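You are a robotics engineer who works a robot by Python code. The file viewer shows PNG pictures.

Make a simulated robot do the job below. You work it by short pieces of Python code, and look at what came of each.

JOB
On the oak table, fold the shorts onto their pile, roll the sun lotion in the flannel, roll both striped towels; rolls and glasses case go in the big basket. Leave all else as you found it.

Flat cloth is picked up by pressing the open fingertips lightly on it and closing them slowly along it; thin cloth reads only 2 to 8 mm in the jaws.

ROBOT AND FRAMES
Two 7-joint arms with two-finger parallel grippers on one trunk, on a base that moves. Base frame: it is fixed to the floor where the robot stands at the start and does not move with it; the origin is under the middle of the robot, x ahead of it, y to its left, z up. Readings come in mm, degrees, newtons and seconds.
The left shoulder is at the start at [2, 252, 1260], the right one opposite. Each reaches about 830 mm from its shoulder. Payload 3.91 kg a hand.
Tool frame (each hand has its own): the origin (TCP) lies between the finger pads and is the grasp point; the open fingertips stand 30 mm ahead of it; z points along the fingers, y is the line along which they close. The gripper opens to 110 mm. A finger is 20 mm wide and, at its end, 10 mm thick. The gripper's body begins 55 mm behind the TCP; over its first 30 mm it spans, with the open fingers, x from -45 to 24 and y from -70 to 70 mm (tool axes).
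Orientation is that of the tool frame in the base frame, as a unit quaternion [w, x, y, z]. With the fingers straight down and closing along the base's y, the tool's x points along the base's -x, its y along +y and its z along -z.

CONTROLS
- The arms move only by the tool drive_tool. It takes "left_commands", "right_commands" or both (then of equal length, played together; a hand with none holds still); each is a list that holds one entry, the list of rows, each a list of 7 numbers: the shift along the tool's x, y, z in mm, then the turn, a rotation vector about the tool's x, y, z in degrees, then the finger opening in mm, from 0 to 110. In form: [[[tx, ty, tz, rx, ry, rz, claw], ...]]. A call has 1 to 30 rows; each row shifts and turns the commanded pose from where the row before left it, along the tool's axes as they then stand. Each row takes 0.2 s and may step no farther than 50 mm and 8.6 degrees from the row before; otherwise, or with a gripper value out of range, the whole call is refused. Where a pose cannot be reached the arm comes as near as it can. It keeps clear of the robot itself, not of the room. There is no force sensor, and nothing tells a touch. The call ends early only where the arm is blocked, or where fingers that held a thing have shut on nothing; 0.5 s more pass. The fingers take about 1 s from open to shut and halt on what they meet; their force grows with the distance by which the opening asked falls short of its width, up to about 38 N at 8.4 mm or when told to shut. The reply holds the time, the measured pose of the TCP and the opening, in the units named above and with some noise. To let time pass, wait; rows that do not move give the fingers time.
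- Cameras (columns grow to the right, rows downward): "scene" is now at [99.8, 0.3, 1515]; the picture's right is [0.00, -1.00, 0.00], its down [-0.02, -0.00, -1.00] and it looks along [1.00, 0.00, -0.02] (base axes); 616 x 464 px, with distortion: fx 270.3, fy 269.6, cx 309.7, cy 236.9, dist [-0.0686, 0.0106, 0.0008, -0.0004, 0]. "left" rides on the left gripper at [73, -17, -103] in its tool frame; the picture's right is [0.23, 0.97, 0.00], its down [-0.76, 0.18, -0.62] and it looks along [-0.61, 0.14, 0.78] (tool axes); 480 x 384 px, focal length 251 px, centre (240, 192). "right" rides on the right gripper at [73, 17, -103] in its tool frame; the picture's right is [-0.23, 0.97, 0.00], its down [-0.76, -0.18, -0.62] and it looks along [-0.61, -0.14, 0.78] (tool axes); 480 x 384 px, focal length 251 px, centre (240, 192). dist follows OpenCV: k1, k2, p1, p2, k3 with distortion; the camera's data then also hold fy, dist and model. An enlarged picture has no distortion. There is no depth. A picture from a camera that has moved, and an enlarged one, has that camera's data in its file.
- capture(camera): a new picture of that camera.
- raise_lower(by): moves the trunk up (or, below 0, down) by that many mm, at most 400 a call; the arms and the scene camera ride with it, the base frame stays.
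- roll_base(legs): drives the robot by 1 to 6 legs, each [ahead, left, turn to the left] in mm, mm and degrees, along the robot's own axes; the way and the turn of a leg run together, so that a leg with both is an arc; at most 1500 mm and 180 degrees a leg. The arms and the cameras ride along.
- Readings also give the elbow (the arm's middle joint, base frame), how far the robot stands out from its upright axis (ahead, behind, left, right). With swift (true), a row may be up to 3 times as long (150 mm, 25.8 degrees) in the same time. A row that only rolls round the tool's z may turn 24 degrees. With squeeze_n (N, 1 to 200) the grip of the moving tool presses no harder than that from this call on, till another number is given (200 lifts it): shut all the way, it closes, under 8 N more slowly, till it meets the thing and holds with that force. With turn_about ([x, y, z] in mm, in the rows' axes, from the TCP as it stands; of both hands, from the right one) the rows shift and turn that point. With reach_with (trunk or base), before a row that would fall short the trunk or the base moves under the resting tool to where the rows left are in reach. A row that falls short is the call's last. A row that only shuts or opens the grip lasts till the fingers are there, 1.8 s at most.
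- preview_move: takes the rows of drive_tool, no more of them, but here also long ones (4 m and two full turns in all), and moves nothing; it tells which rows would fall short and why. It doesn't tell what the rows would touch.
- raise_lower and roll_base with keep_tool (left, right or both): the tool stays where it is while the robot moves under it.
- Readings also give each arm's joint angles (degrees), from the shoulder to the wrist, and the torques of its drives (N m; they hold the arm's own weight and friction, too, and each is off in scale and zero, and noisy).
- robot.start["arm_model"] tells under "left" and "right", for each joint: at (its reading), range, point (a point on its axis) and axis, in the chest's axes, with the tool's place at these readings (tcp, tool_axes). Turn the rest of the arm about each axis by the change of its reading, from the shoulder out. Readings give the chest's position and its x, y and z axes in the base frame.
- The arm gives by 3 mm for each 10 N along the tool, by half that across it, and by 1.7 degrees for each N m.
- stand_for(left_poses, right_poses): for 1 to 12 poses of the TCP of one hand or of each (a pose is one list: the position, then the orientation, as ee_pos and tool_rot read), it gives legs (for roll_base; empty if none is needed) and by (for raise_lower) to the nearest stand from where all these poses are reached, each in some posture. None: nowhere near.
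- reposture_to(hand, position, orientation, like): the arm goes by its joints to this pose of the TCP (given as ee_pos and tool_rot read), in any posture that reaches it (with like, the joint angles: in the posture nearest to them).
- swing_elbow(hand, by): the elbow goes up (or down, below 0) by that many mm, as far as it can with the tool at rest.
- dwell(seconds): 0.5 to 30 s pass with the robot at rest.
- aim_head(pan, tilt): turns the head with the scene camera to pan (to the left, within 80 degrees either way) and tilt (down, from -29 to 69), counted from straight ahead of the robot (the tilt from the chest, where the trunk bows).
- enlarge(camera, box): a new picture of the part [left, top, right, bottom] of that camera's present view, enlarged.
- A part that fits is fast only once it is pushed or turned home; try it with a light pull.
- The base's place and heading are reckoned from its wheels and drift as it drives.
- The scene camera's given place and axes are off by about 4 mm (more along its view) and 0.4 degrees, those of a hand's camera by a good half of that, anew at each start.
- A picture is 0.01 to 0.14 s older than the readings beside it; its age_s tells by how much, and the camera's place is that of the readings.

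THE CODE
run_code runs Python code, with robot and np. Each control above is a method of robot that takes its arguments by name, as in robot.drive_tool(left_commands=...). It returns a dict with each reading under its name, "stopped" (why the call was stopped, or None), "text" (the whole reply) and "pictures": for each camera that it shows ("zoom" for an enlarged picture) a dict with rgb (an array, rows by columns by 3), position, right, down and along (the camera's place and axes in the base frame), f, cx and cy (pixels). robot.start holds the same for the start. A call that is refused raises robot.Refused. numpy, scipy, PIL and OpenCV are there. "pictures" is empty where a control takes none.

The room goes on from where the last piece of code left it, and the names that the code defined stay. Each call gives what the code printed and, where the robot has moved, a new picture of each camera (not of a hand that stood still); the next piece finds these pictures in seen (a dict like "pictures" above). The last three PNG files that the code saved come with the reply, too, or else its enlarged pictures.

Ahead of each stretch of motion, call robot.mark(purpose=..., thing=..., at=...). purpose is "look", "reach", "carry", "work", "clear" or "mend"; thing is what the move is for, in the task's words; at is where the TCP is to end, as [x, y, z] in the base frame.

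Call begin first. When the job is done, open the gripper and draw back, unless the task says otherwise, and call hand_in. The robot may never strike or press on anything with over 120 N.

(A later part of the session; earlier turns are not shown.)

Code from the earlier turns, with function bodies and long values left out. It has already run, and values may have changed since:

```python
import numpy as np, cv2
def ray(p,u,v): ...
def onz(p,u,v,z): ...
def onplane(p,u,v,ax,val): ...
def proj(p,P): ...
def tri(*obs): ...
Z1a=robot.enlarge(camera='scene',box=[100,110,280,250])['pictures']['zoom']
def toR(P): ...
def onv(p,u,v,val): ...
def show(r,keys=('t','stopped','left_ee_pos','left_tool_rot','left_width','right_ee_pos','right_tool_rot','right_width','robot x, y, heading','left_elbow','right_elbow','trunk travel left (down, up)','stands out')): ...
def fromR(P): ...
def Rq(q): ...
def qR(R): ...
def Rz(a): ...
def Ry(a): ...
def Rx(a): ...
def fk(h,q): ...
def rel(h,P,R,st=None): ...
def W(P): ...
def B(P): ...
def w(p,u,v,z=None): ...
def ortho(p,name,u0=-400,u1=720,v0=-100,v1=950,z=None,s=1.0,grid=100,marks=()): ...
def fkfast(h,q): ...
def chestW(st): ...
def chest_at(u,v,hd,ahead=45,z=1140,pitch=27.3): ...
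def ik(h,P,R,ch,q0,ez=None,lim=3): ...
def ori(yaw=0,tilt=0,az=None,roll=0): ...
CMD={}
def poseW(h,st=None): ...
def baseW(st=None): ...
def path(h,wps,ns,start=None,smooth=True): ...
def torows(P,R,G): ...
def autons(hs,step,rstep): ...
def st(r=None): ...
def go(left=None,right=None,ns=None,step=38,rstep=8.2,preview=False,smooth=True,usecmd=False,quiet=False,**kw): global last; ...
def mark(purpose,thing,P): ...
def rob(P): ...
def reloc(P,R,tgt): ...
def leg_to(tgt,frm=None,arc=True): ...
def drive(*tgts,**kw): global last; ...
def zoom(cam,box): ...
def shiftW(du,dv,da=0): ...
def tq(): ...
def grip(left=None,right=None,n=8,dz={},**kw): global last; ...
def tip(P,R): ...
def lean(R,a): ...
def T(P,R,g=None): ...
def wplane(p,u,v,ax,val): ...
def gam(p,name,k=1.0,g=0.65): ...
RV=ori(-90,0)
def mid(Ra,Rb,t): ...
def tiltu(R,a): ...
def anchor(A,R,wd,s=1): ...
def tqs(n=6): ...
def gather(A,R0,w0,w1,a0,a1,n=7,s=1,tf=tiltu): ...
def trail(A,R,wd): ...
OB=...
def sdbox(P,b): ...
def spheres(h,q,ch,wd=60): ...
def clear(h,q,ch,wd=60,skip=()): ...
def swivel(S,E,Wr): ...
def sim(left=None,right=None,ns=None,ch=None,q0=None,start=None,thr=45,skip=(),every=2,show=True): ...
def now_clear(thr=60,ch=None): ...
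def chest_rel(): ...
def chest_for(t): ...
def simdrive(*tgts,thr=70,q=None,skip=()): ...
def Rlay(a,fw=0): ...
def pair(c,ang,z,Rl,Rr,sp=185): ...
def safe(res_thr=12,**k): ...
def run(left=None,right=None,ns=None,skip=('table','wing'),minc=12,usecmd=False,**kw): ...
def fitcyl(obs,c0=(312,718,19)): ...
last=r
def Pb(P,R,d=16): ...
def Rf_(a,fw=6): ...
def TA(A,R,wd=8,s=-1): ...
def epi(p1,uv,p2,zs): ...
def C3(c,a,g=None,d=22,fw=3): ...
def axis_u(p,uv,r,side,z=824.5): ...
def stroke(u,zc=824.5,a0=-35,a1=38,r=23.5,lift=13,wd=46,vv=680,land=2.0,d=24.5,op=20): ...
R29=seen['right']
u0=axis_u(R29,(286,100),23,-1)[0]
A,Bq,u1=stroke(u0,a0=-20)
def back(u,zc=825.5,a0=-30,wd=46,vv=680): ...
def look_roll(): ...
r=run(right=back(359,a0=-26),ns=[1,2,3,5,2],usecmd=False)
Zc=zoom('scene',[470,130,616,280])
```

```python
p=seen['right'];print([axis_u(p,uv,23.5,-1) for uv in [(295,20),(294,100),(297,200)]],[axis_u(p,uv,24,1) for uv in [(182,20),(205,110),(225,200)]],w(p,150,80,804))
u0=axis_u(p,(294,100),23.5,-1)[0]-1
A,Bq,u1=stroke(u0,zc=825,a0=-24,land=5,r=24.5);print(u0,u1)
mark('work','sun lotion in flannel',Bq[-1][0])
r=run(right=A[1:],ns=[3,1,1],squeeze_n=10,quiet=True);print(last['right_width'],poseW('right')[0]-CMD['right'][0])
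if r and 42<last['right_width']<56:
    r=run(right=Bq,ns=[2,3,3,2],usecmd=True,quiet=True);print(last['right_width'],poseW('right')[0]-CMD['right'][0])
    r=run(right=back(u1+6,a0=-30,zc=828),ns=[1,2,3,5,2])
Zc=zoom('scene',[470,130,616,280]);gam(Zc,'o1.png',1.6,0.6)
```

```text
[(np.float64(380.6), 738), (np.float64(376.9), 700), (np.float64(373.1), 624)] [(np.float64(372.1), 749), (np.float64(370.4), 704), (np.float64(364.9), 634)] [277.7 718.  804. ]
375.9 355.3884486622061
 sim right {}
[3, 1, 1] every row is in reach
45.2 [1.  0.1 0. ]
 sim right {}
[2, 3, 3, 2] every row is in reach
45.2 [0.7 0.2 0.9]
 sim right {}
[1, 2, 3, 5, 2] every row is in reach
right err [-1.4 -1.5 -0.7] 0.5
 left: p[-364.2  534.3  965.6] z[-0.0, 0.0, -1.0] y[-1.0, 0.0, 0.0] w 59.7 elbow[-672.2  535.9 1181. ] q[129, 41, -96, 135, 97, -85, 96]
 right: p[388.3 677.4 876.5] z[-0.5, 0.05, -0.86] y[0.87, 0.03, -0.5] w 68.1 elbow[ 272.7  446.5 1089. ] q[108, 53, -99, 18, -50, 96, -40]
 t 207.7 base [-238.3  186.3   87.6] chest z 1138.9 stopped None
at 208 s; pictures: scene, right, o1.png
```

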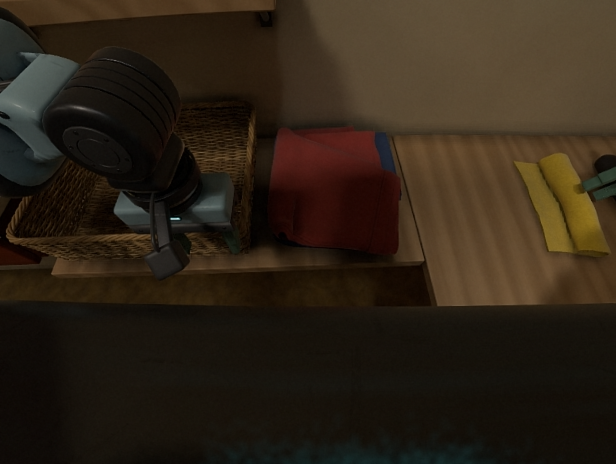

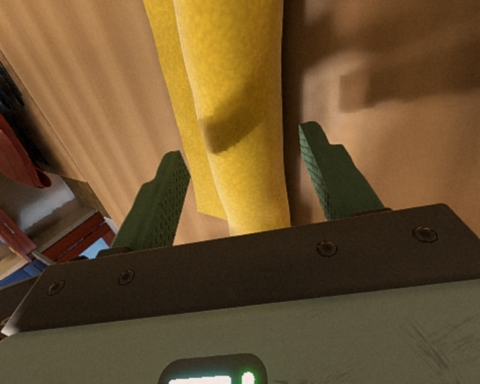

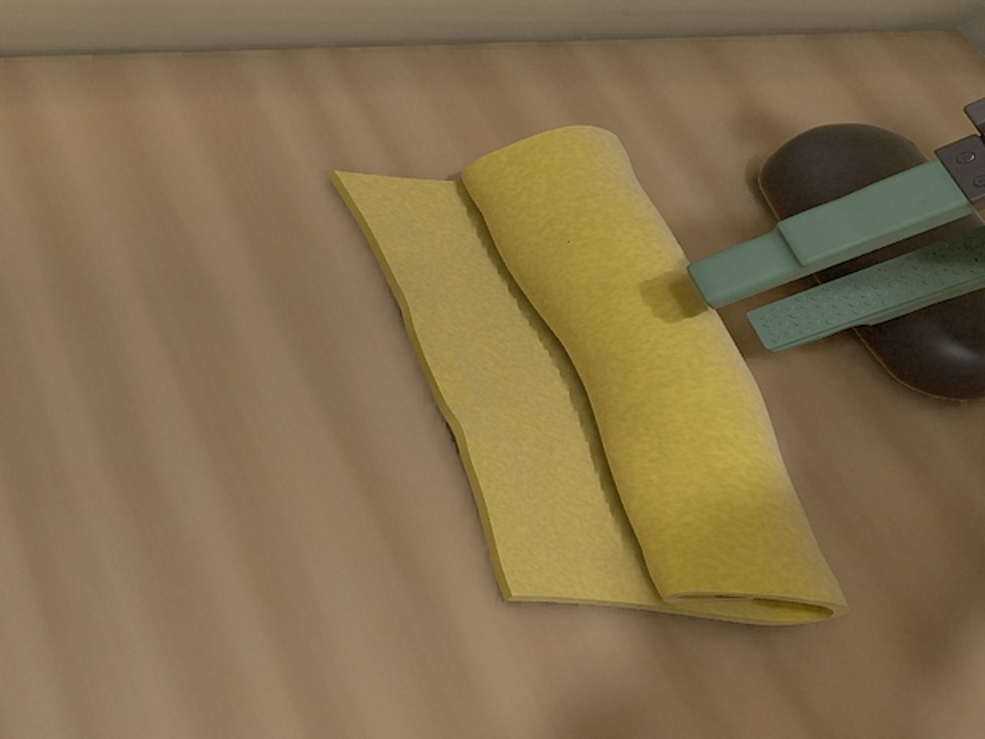

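```python
p=seen['right'];print([axis_u(p,uv,23.5,-1,826) for uv in [(283,20),(281,100),(287,200)]],[axis_u(p,uv,24,1,826) for uv in [(175,20),(198,110),(222,200)]],w(p,165,80,804))
u0=axis_u(p,(281,100),23.5,-1,826)[0]-1
def cycloid(u0,zc,R,rg,p0=-55,p1=40,wtip=20,f=-1,n=(4,3,3)):
    """fingertip-centre path (u,z) that rolls a roll of squeezed radius R (ground radius rg) towards f"""
    out=[];th=0
    for ps in np.radians(np.linspace(p0,0,n[0]+1)):
        th=ps-np.radians(p0);out.append((u0+f*(rg*th+R*np.sin(ps)-wtip/2),zc+R*np.cos(ps)))
    t0=th
    for s in np.linspace(0,wtip,n[1]+1)[1:]:
        th=t0+s/R;out.append((u0+f*(rg*th-wtip/2+s),zc+R))
    t0=th
    for ps in np.radians(np.linspace(0,p1,n[2]+1)[1:]):
        th=t0+ps;out.append((u0+f*(rg*th+R*np.sin(ps)+wtip/2),zc+R*np.cos(ps)))
    return out,u0+f*rg*th
cy,u1=cycloid(u0,825.8,20.3,23.5);print(u0,u1,np.round(cy,1).tolist())
R0=Rf_(0,3)
wp=[T([cy[0][0]+14,680,cy[0][1]+16],Rf_(-8,3),0)]+[T([u,680,z],R0,0) for u,z in cy]+[T([cy[-1][0]-3,680,cy[-1][1]+25],R0,0)]
mark('work','sun lotion in flannel',wp[-2][0])
r=run(right=wp,ns=[4,2]+[1]*(len(cy)-1)+[2],usecmd=True)
Zc=zoom('scene',[460,130,606,280]);gam(Zc,'o1.png',1.6,0.6)
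```

```text
[(np.float64(372.5), 737), (np.float64(366.8), 697), (np.float64(362.9), 617)] [(np.float64(363.6), 748), (np.float64(361.0), 701), (np.float64(358.0), 628)] [280.8 712.7 804. ]
365.8 303.6828150896207 [[392.4, 837.4], [383.5, 841.1], [373.9, 843.8], [363.7, 845.5], [353.2, 846.1], [338.9, 846.1], [324.5, 846.1], [310.1, 846.1], [299.9, 845.6], [290.0, 843.9], [280.6, 841.4]]
 sim right {}
[4, 2, 1, 1, 1, 1, 1, 1, 1, 1, 1, 1, 2] every row is in reach
right err [-1.1 -0.6 -0.2] 0.3
 left: p[-364.4  534.3  965.7] z[-0.0, 0.0, -1.0] y[-1.0, 0.0, 0.0] w 59.7 elbow[-672.2  535.9 1181. ] q[129, 41, -97, 135, 97, -85, 96]
 right: p[276.5 677.8 896.1] z[0.0, 0.06, -1.0] y[1.0, 0.0, 0.0] w 9.0 elbow[ 321.8  368.7 1148. ] q[129, 69, -114, 87, -86, 74, 14]
 t 211.8 base [-238.4  186.4   87.6] chest z 1139.9 stopped None
at 212 s; pictures: scene, right, o1.png
```

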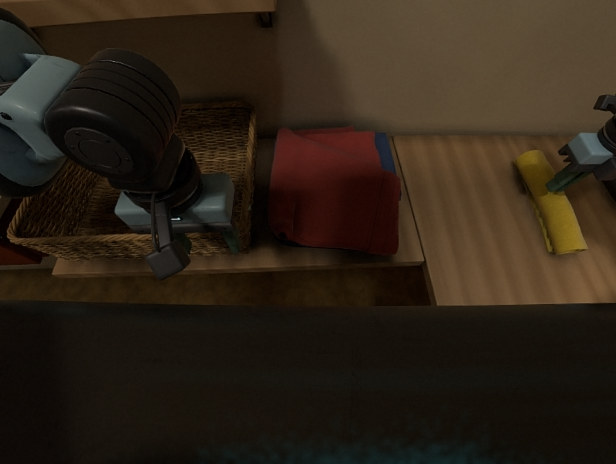

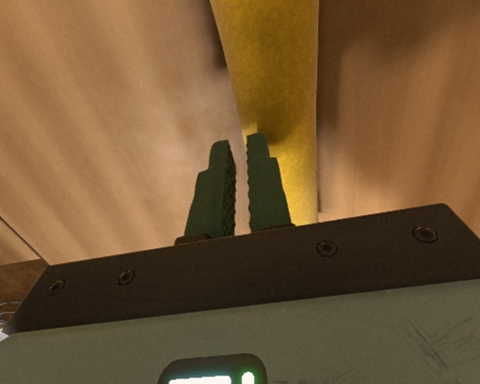

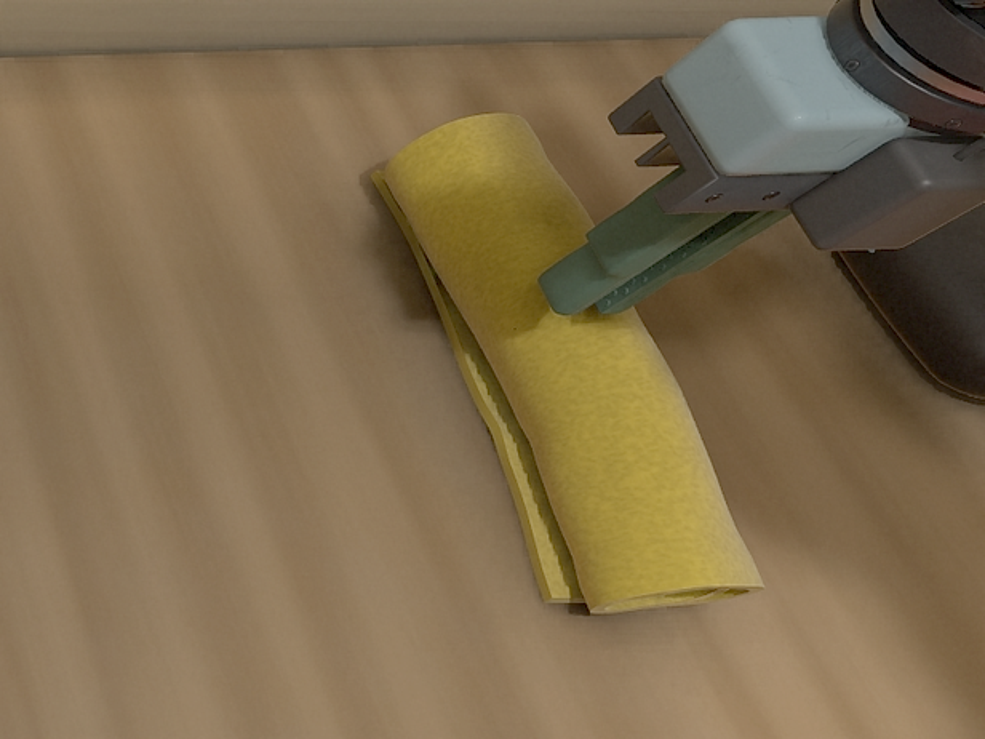

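```python
p=seen['right'];bk=[axis_u(p,uv,25,-1,826) for uv in [(319,20),(317,100),(316,200)]];fr=[axis_u(p,uv,25,1,826) for uv in [(214,20),(234,95)]];print(bk,fr)
u0=(bk[1][0]+fr[1][0])/2;print(u0)
a0=-14
A=[C3([u0+8,680,872],a0+4,60,18),C3([u0+8,680,852],a0,72,18),C3([u0,680,829],a0,68,18),C3([u0,680,827],a0,56,18),C3([u0,680,827],a0,0,18)]
mark('reach','flannel roll',A[-1][0])
r=run(right=A,ns=[3,1,2,1,1],squeeze_n=12)
```

```text
[(np.float64(309.6), 733), (np.float64(306.3), 689), (np.float64(301.3), 605)] [(np.float64(301.2), 746), (np.float64(302.7), 703)]
304.5
 sim right {}
[3, 1, 2, 1, 1] every row is in reach
right err [ 0.1 -0.2  0.1] 0.4
 left: p[-364.3  534.5  965.5] z[-0.0, 0.0, -1.0] y[-1.0, 0.0, 0.0] w 59.7 elbow[-672.2  535.9 1181. ] q[129, 41, -97, 135, 97, -85, 96]
 right: p[308.9 678.9 844.5] z[-0.25, 0.05, -0.97] y[0.97, 0.01, -0.25] w 47.0 elbow[ 317.9  378.2 1121. ] q[118, 68, -110, 70, -68, 70, -7]
 t 215.2 base [-238.3  186.4   87.6] chest z 1140.0 stopped None
at 215 s; pictures: scene, right
```

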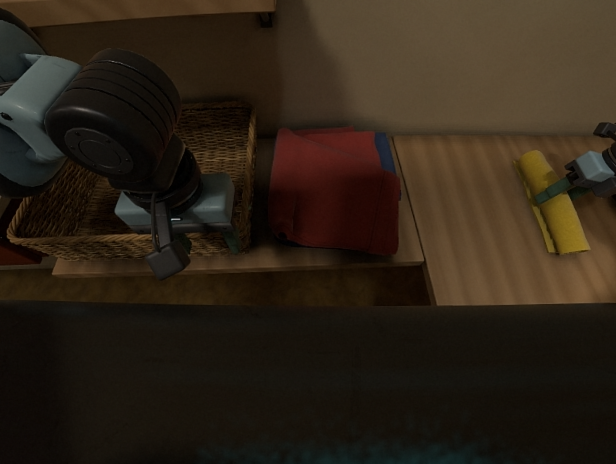

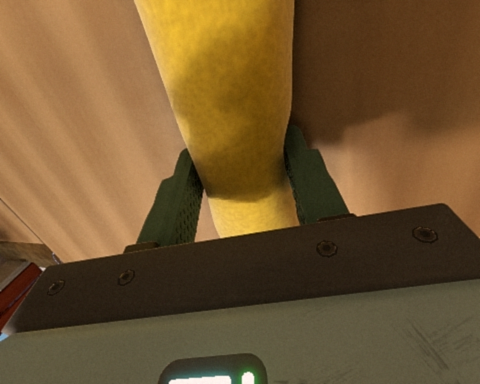

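```python
print('teapot',w(Z1a,230,400,905),wplane(Z1a,216,316,1,700),'flask',w(Z1a,163,375,905),wplane(Z1a,110,185,1,850))
OB['teapot']=[-1030,-780,620,800,900,1040];OB['flask']=[-900,-760,800,915,900,1200]
T5=(-480,222,90)
def Rb_(a): return Rz(90)@tiltu(RV,a)
def CB(c,a,g=None,d=18):
    R=Rb_(a);return (np.array(c,float)-d*R[:,2],R,g)
Pc,Rc,_=CB([-335,655,968],35);Pn,Rn=reloc(Pc,Rc,T5);print(Pn)
wp=[C3([300,678,870],-2,None,18),([150,660,965],Rz(42)@tiltu(RV,20)),(Pn,Rn)]
mark('carry','flannel roll',[-535,845,855])
r=run(right=wp,ns=[3,6,7])
if r:
    simdrive(T5);r=drive(T5)
```

```text
teapot [-847.   743.3  905. ] [-880.9  700.  1047.4] flask [-782.6  885.8  905. ] [-800.6  850.  1189.2]
[-75.8 602.6 982.7]
 sim right {}
[3, 6, 7] every row is in reach
right err [-0.8  1.5 -2.1] 0.5
 left: p[-364.3  534.6  965.4] z[-0.0, 0.0, -1.0] y[-1.0, 0.0, 0.0] w 59.7 elbow[-672.2  535.9 1181. ] q[129, 41, -96, 135, 97, -85, 96]
 right: p[-76.5 604.1 980.6] z[0.03, 0.58, -0.82] y[0.03, 0.82, 0.58] w 47.0 elbow[ 215.5  490.6 1219. ] q[138, 39, -110, 140, -120, 81, 15]
 t 218.9 base [-238.4  186.4   87.6] chest z 1139.2 stopped None
{('body', 'table'): (48, [-238.0, 186.0, 88.0])}
legs [[30.6, 242.3, 2.4]] took 8.9
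 left: p[-618.5  565.   965.6] z[-0.0, 0.0, -1.0] y[-1.0, -0.05, 0.0] w 59.7 elbow[-925.6  553.2 1181. ] q[129, 41, -96, 135, 97, -85, 96]
 right: p[-333.5  646.8  980.6] z[0.0, 0.58, -0.82] y[0.0, 0.82, 0.58] w 47.0 elbow[ -37.5  547.1 1218. ] q[138, 40, -110, 141, -120, 81, 16]
 t 227.8 base [-480.2  221.9   90.2] chest z 1139.2 stopped None
at 228 s; pictures: scene, right, left
```

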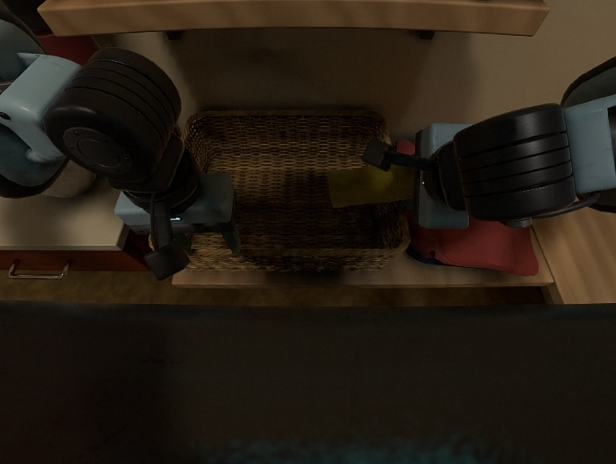

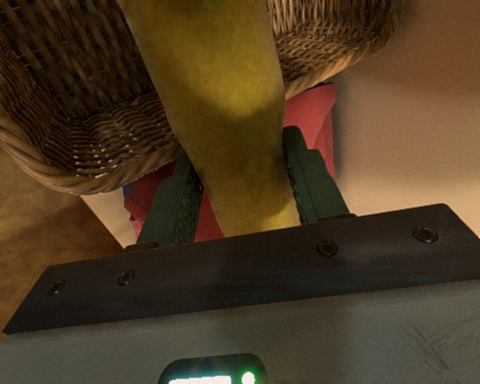

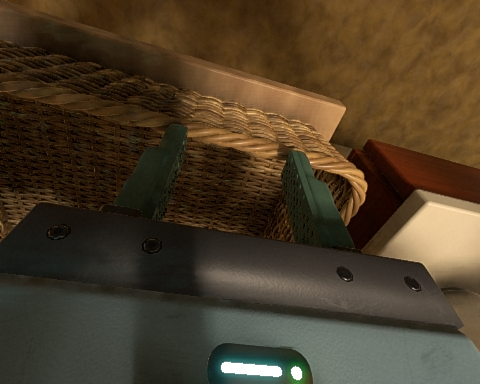

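```python
S30=seen['scene'];L30=seen['left'];R30=seen['right']
print('inner corner',w(S30,555,282),'wing end',w(S30,172,283),w(L30,347,105))
Za=zoom('scene',[140,90,450,300]);gam(Za,'o1.png',1.6,0.5)
a=tri((S30,153,247),(L30,366,182));print('rim corner',W(a[0]),a[1])
ortho(S30,'o2.png',u0=-800,u1=-200,v1=960,v0=520,s=1.6,z=905,grid=50)
ortho(S30,'o3.png',u0=-800,u1=-200,v1=960,v0=520,s=1.6,z=809,grid=50)
print('shelf',w(S30,48,26,1150),w(S30,532,35,1150))
```

```text
inner corner [  0.4 558.4 801. ] wing end [-737.9  559.7  801. ] [-734.8  553.5  801. ]
rim corner [-721.3  578.2  914.6] [2.1, 2.1]
shelf [-773.3  743.3 1150. ] [-242.9  716.2 1150. ]
at 228 s; pictures: o1.png, o2.png, o3.png
```

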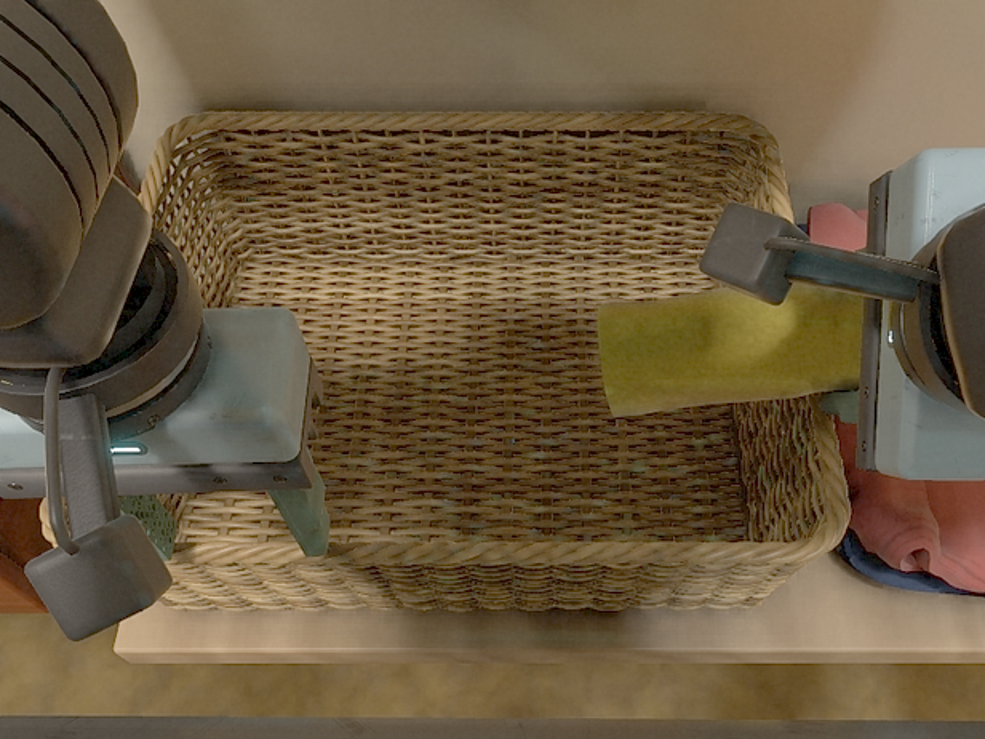

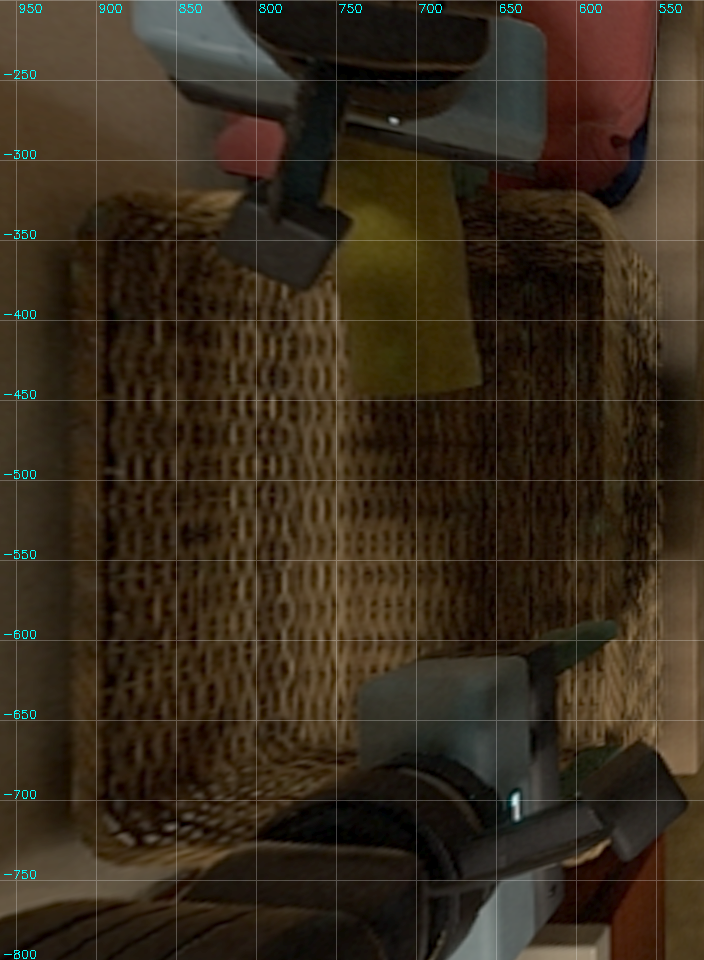

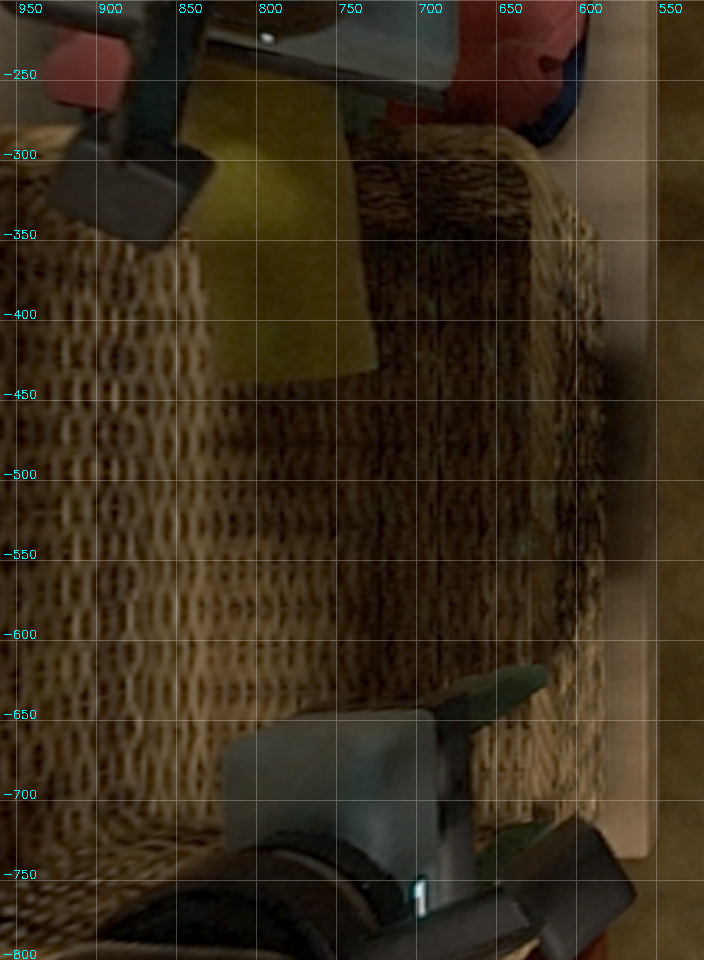

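```python
OB['basket']=[-737,-320,568,910,800,914];OB['bracket']=[-300,-260,780,915,1040,1150];OB['bracket2']=[-720,-680,780,915,1040,1150]
OB['rimF']=[-737,-320,568,592,800,914];OB['rimR']=[-345,-320,568,910,800,914];OB['rimL']=[-737,-712,568,910,800,914];OB['rimB']=[-737,-320,888,910,800,914]
wp=[CB([-470,700,962],40),CB([-528,775,905],38),CB([-528,822,862],28),CB([-528,842,840],24)]
SK=('table','wing','basket')
for dz in (0,-100,-160):
    q0,_,E,_=ik('right',*poseW('right'),chestW(last),last['right_joint angles'],ez=1218+dz)
    print(dz,E);sim(right=wp,ns=[4,3,2,3],q0={'right':q0},skip=SK,every=1)
```

```text
0 [ -36.6  547.1 1218. ]
 sim right ikerr 0.0 q [116, -2, -107, 67, -109, 66, -14] elbow [-265.1  618.1 1112.3] {'shelf': (3, 'fore', 9), 'towels': (22, 'elbow', 7), 'rimB': (34, 'body', 12)}
-100 [ -26.2  553.9 1118.6]
 sim right ikerr 0.0 q [105, 0, -90, 67, -124, 77, -19] elbow [-257.4  612.2 1061.2] {'shelf': (26, 'fore', 8), 'rimB': (34, 'body', 12)}
-160 [ -35.3  551.4 1059. ]
 sim right ikerr 0.0 q [99, -1, -80, 67, -133, 82, -23] elbow [-260.1  604.1 1031.1] {'shelf': (37, 'wrist', 8), 'rimB': (34, 'body', 12)}
at 228 s; pictures: none, as the robot has not moved
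```

```python
mark('carry','flannel roll',wp[-1][0])
r=robot.swing_elbow(hand='right',by=-150);last=r;print(W(last['right_elbow']))
r=run(right=wp[:2],ns=[4,3],skip=SK,minc=18)
now_clear()
if r and clear('right',last['right_joint angles'],chestW(last),47,SK)['shelf'][0]>15:
    r=run(right=wp[2:],ns=[2,3],skip=SK,minc=15);now_clear();tq()
```

```text
[ -36.1  552.5 1063.2]
 sim right {'shelf': (43, 'wrist', 7)}
[4, 3] every row is in reach
right err [-1.  -0.4 -0.2] 0.2
 left: p[-618.9  565.7  965.5] z[-0.0, 0.0, -1.0] y[-1.0, -0.05, 0.0] w 59.7 elbow[-925.6  553.2 1181. ] q[129, 41, -96, 135, 97, -85, 96]
 right: p[-529.   763.5  919. ] z[0.0, 0.62, -0.79] y[0.0, 0.79, 0.62] w 47.0 elbow[-222.4  617.9 1089.1] q[111, 6, -93, 96, -135, 88, 2]
 t 232.1 base [-480.3  221.9   90.2] chest z 1139.2 stopped None
left {}
right {'shelf': (33, 'fore'), 'basket': (19, 'body')}
 sim right {'shelf': (26, 'fore', 2), 'rimB': (34, 'body', 5)}
[2, 3] every row is in reach
right err [-0.3 -1.   1.7] 0.2
 left: p[-619.   564.8  965.7] z[-0.0, 0.0, -1.0] y[-1.0, -0.05, 0.0] w 59.7 elbow[-925.6  553.2 1181. ] q[129, 41, -96, 135, 97, -85, 96]
 right: p[-528.3  833.7  858.1] z[-0.0, 0.41, -0.91] y[-0.0, 0.91, 0.41] w 47.0 elbow[-256.3  613.2 1062.9] q[106, 0, -91, 67, -123, 76, -18]
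 t 233.5 base [-480.3  221.8   90.2] chest z 1138.9 stopped None
left {}
right {'wallL': (52, 'body'), 'shelf': (36, 'fore'), 'basket': (-25, 'body'), 'rimB': (36, 'body')}
[8.44, 1.03, 9.0, -3.21, -0.11, -0.04, 0.26] [17.78, -1.51, 6.42, 0.19, -0.4, -0.32, 0.06]
at 234 s; pictures: scene, right
```

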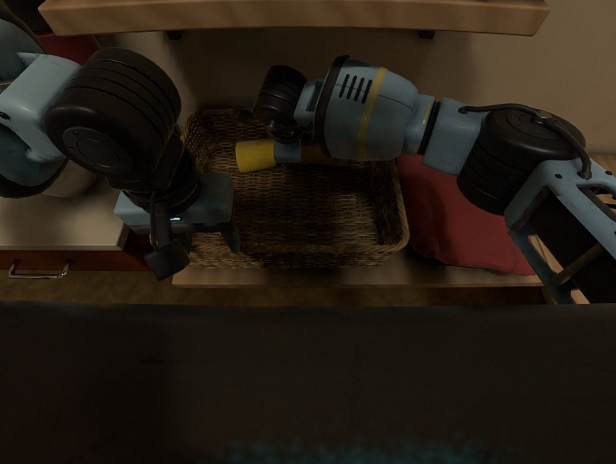

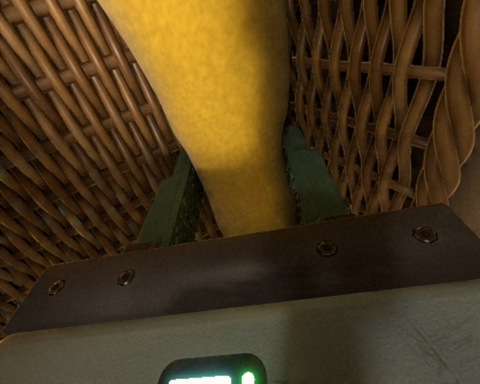

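```python
r=go(right=[CB([-528,841,837.5],24)],ns=[1],usecmd=True,quiet=True);e=poseW('right')[0]-CMD['right'][0];print(e);tq()
if e[2]>2.2:
    p0,R0=poseW('right');y=R0[:,1];z=R0[:,2]
    wp=[(p0-1*y+[0,0,1.5],R0,55),(p0-2*y-32*z,R0,57),CB([-520,775,905],38,60),CB([-470,690,962],40,60)]
    mark('clear','flannel roll',wp[-1][0])
    r=run(right=wp,ns=[2,2,2,3],skip=SK,minc=12,usecmd=True)
    Za=zoom('scene',[170,90,420,280]);gam(Za,'o1.png',1.6,0.5)
```

```text
[ 0.4 -0.8  0.4]
[9.58, 1.05, 8.34, -3.44, -0.05, -0.12, 0.23] [18.95, -2.18, 6.8, 0.87, -0.34, -0.18, 0.1]
at 234 s; pictures: scene, right
```

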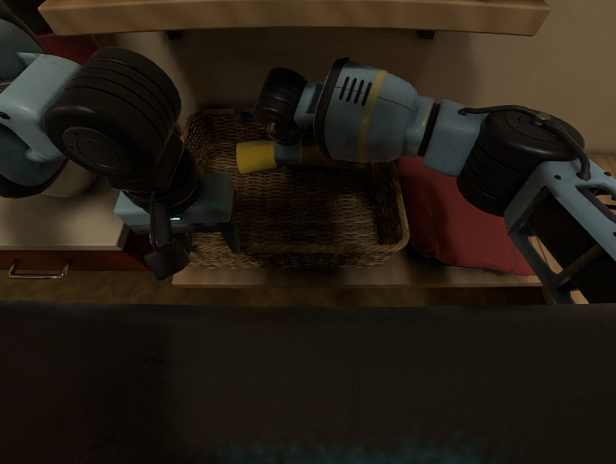

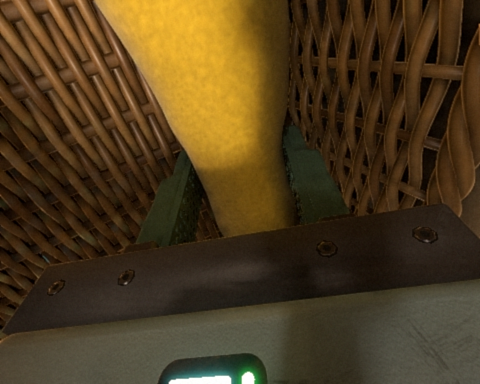

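```python
for zc in (833.5,830.5,827.5):
    r=go(right=[CB([-528,840,zc],24)],ns=[1],usecmd=True,quiet=True);e=poseW('right')[0]-CMD['right'][0];print(zc,e);tq()
    if e[2]>1.6: break
if e[2]>1.6:
    p0,R0=poseW('right');y=R0[:,1];z=R0[:,2]
    wp=[(p0-1*y+[0,0,1.5],R0,55),(p0-2*y-32*z,R0,57),CB([-520,775,905],38,60),CB([-470,690,962],40,60)]
    mark('clear','flannel roll',wp[-1][0])
    r=run(right=wp,ns=[2,2,2,3],skip=SK,minc=12,usecmd=True)
    Za=zoom('scene',[170,90,420,280]);gam(Za,'o1.png',1.6,0.5)
```

```text
833.5 [0.4 0.  1.3]
[8.96, 0.68, 8.79, -3.41, -0.17, -0.05, 0.29] [18.21, -1.55, 6.64, 1.51, -0.32, -0.24, 0.1]
830.5 [ 0.6 -0.   2.8]
[8.94, 0.28, 8.47, -3.39, -0.14, -0.02, 0.28] [16.29, -2.22, 5.87, 0.87, -0.15, -0.24, 0.08]
 sim right {'shelf': (20, 'fore', 4), 'rimB': (34, 'body', 1)}
[2, 2, 2, 3] every row is in reach
right err [1.3 0.8 0.2] 0.2
 left: p[-619.4  565.6  965.4] z[-0.0, 0.0, -1.0] y[-1.0, -0.05, 0.0] w 59.7 elbow[-926.6  553.3 1181.1] q[129, 41, -96, 135, 97, -85, 96]
 right: p[-468.7  679.2  976. ] z[-0.0, 0.64, -0.76] y[-0.0, 0.76, 0.64] w 58.9 elbow[-165.1  615.3 1117.2] q[115, 16, -90, 122, -131, 101, 12]
 t 238.0 base [-480.4  221.9   90.2] chest z 1138.8 stopped None
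at 238 s; pictures: scene, right, o1.png
```

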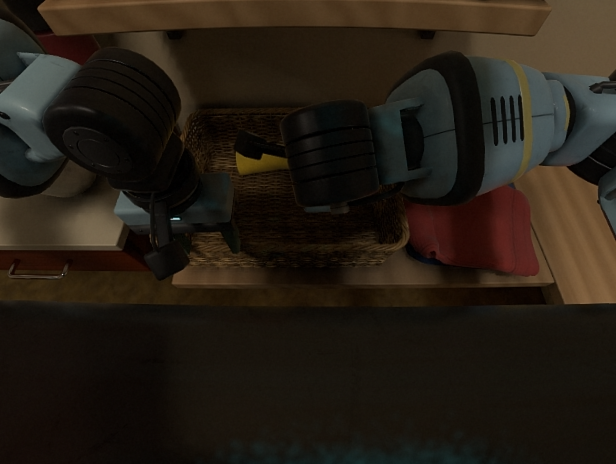

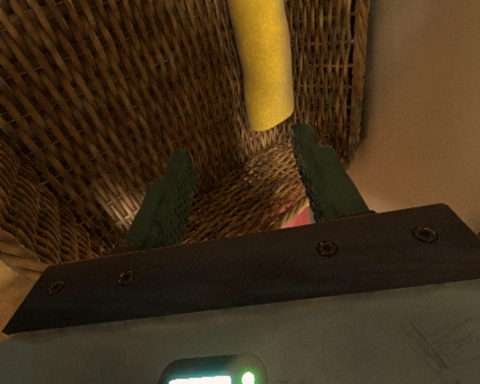

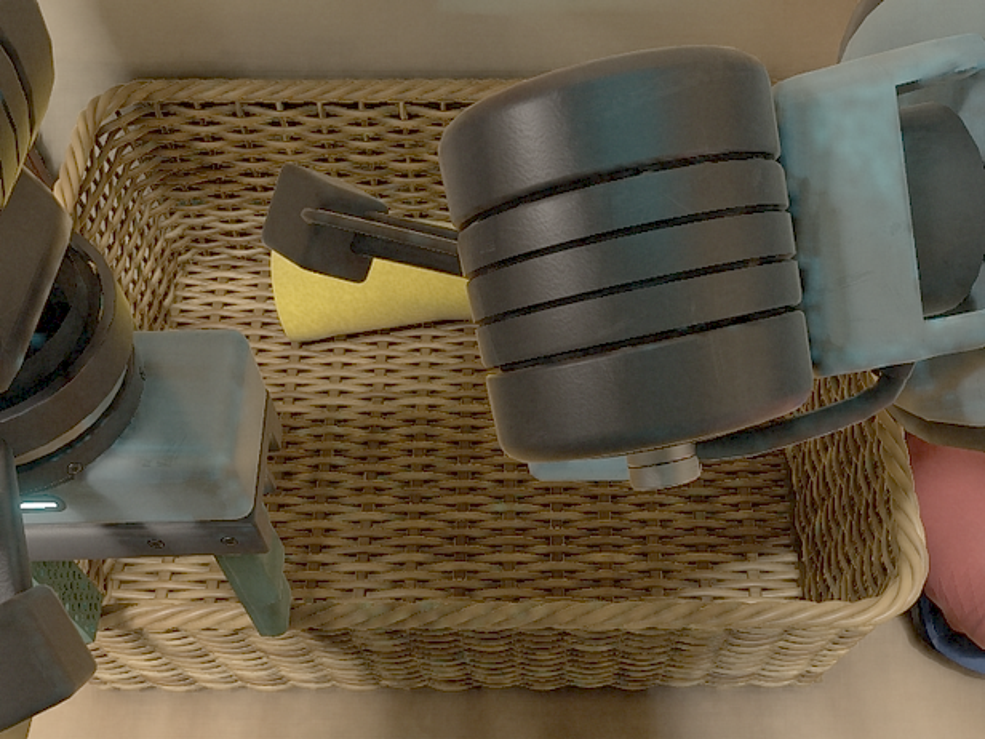

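```python
mark('reach','striped towels',[-470,580,1096])
r=drive((-500,130,90))
r=robot.raise_lower(by=120);last=r
r=robot.aim_head(pan=0,tilt=36);last=r;st();now_clear()
S31=robot.capture(camera='scene')['pictures']['scene']
```

```text
legs [[-91.9, 19.8, -0.2]] took 1.5
 left: p[-637.2  474.9  965.8] z[-0.0, 0.0, -1.0] y[-1.0, -0.04, 0.0] w 59.7 elbow[-943.8  465.4 1181.1] q[129, 41, -96, 135, 97, -85, 96]
 right: p[-486.2  587.7  976.2] z[-0.0, 0.64, -0.77] y[0.0, 0.77, 0.64] w 58.9 elbow[-182.9  523.3 1117.2] q[115, 16, -90, 122, -131, 101, 12]
 t 239.5 base [-500.   133.4   89.6] chest z 1138.9 stopped None
 left: p[-636.6  475.4 1085.1] z[-0.0, -0.0, -1.0] y[-1.0, -0.04, 0.0] w 59.7 elbow[-935.   412.9 1234.9] q[91, 39, -80, 123, 89, -98, 86]
 right: p[-486.2  588.1 1095.1] z[0.0, 0.64, -0.77] y[-0.0, 0.77, 0.64] w 58.9 elbow[-178.3  459.4 1245.9] q[95, 17, -91, 111, -133, 92, 4]
 t 242.8 base [-500.   133.1   89.6] chest z 1262.3 stopped None
left {}
right {}
at 243 s; pictures: scene, right, left
```

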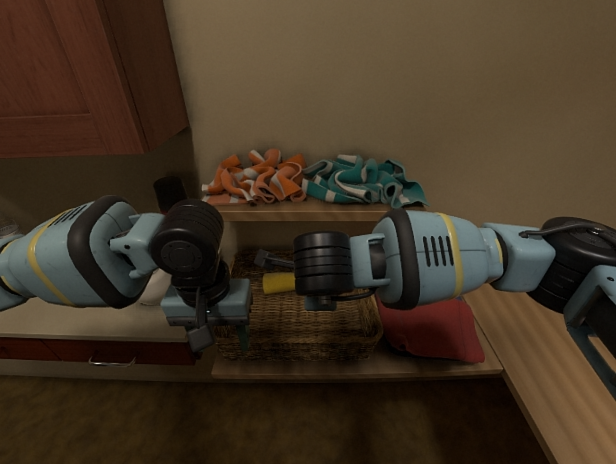

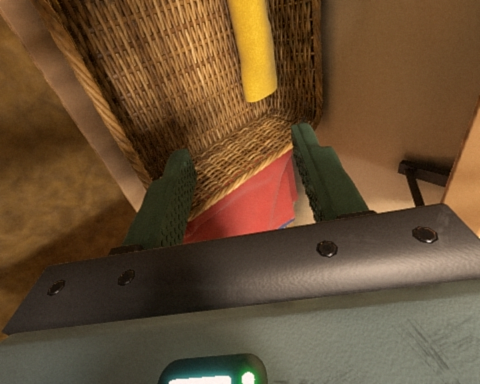

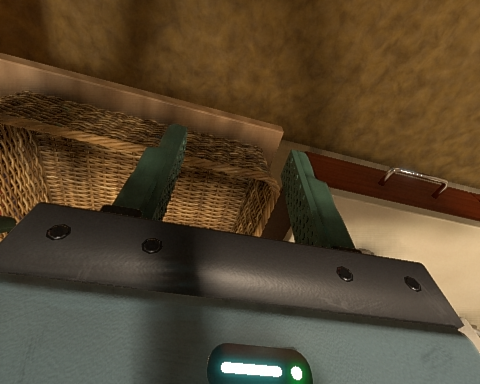

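```python
Zo=zoom('scene',[195,135,315,225]);Zt=zoom('scene',[298,128,434,230])
gam(Zo,'o1.png',1.8,0.6);gam(Zt,'o2.png',1.8,0.6)
Zk=zoom('scene',[60,60,260,260]);gam(Zk,'o3.png',1.2,0.6)
print('inner corner',w(S31,503,370),'wing end',w(S31,211,376))
for z in(1172,1176,1180): print(z,w(S31,437,212,z),w(S31,225,210,z))
print('cab',[wplane(S31,147,153,1,v) for v in(590,610,630)],wplane(S31,189,122,1,908))
```

```text
inner corner [ -5.4 556.4 801. ] wing end [-739.5  553.1  801. ]
1172 [-227.6  712.6 1172. ] [-675.1  722.  1172. ]
1176 [-231.3  705.9 1176. ] [-672.6  715.1 1176. ]
1180 [-235.1  699.1 1180. ] [-670.2  708.2 1180. ]
cab [array([-720.9,  590. , 1340.6]), array([-733.2,  610. , 1334.1]), array([-745.6,  630. , 1327.6])] [-786.7  908.  1311. ]
at 243 s; pictures: o1.png, o2.png, o3.png
```

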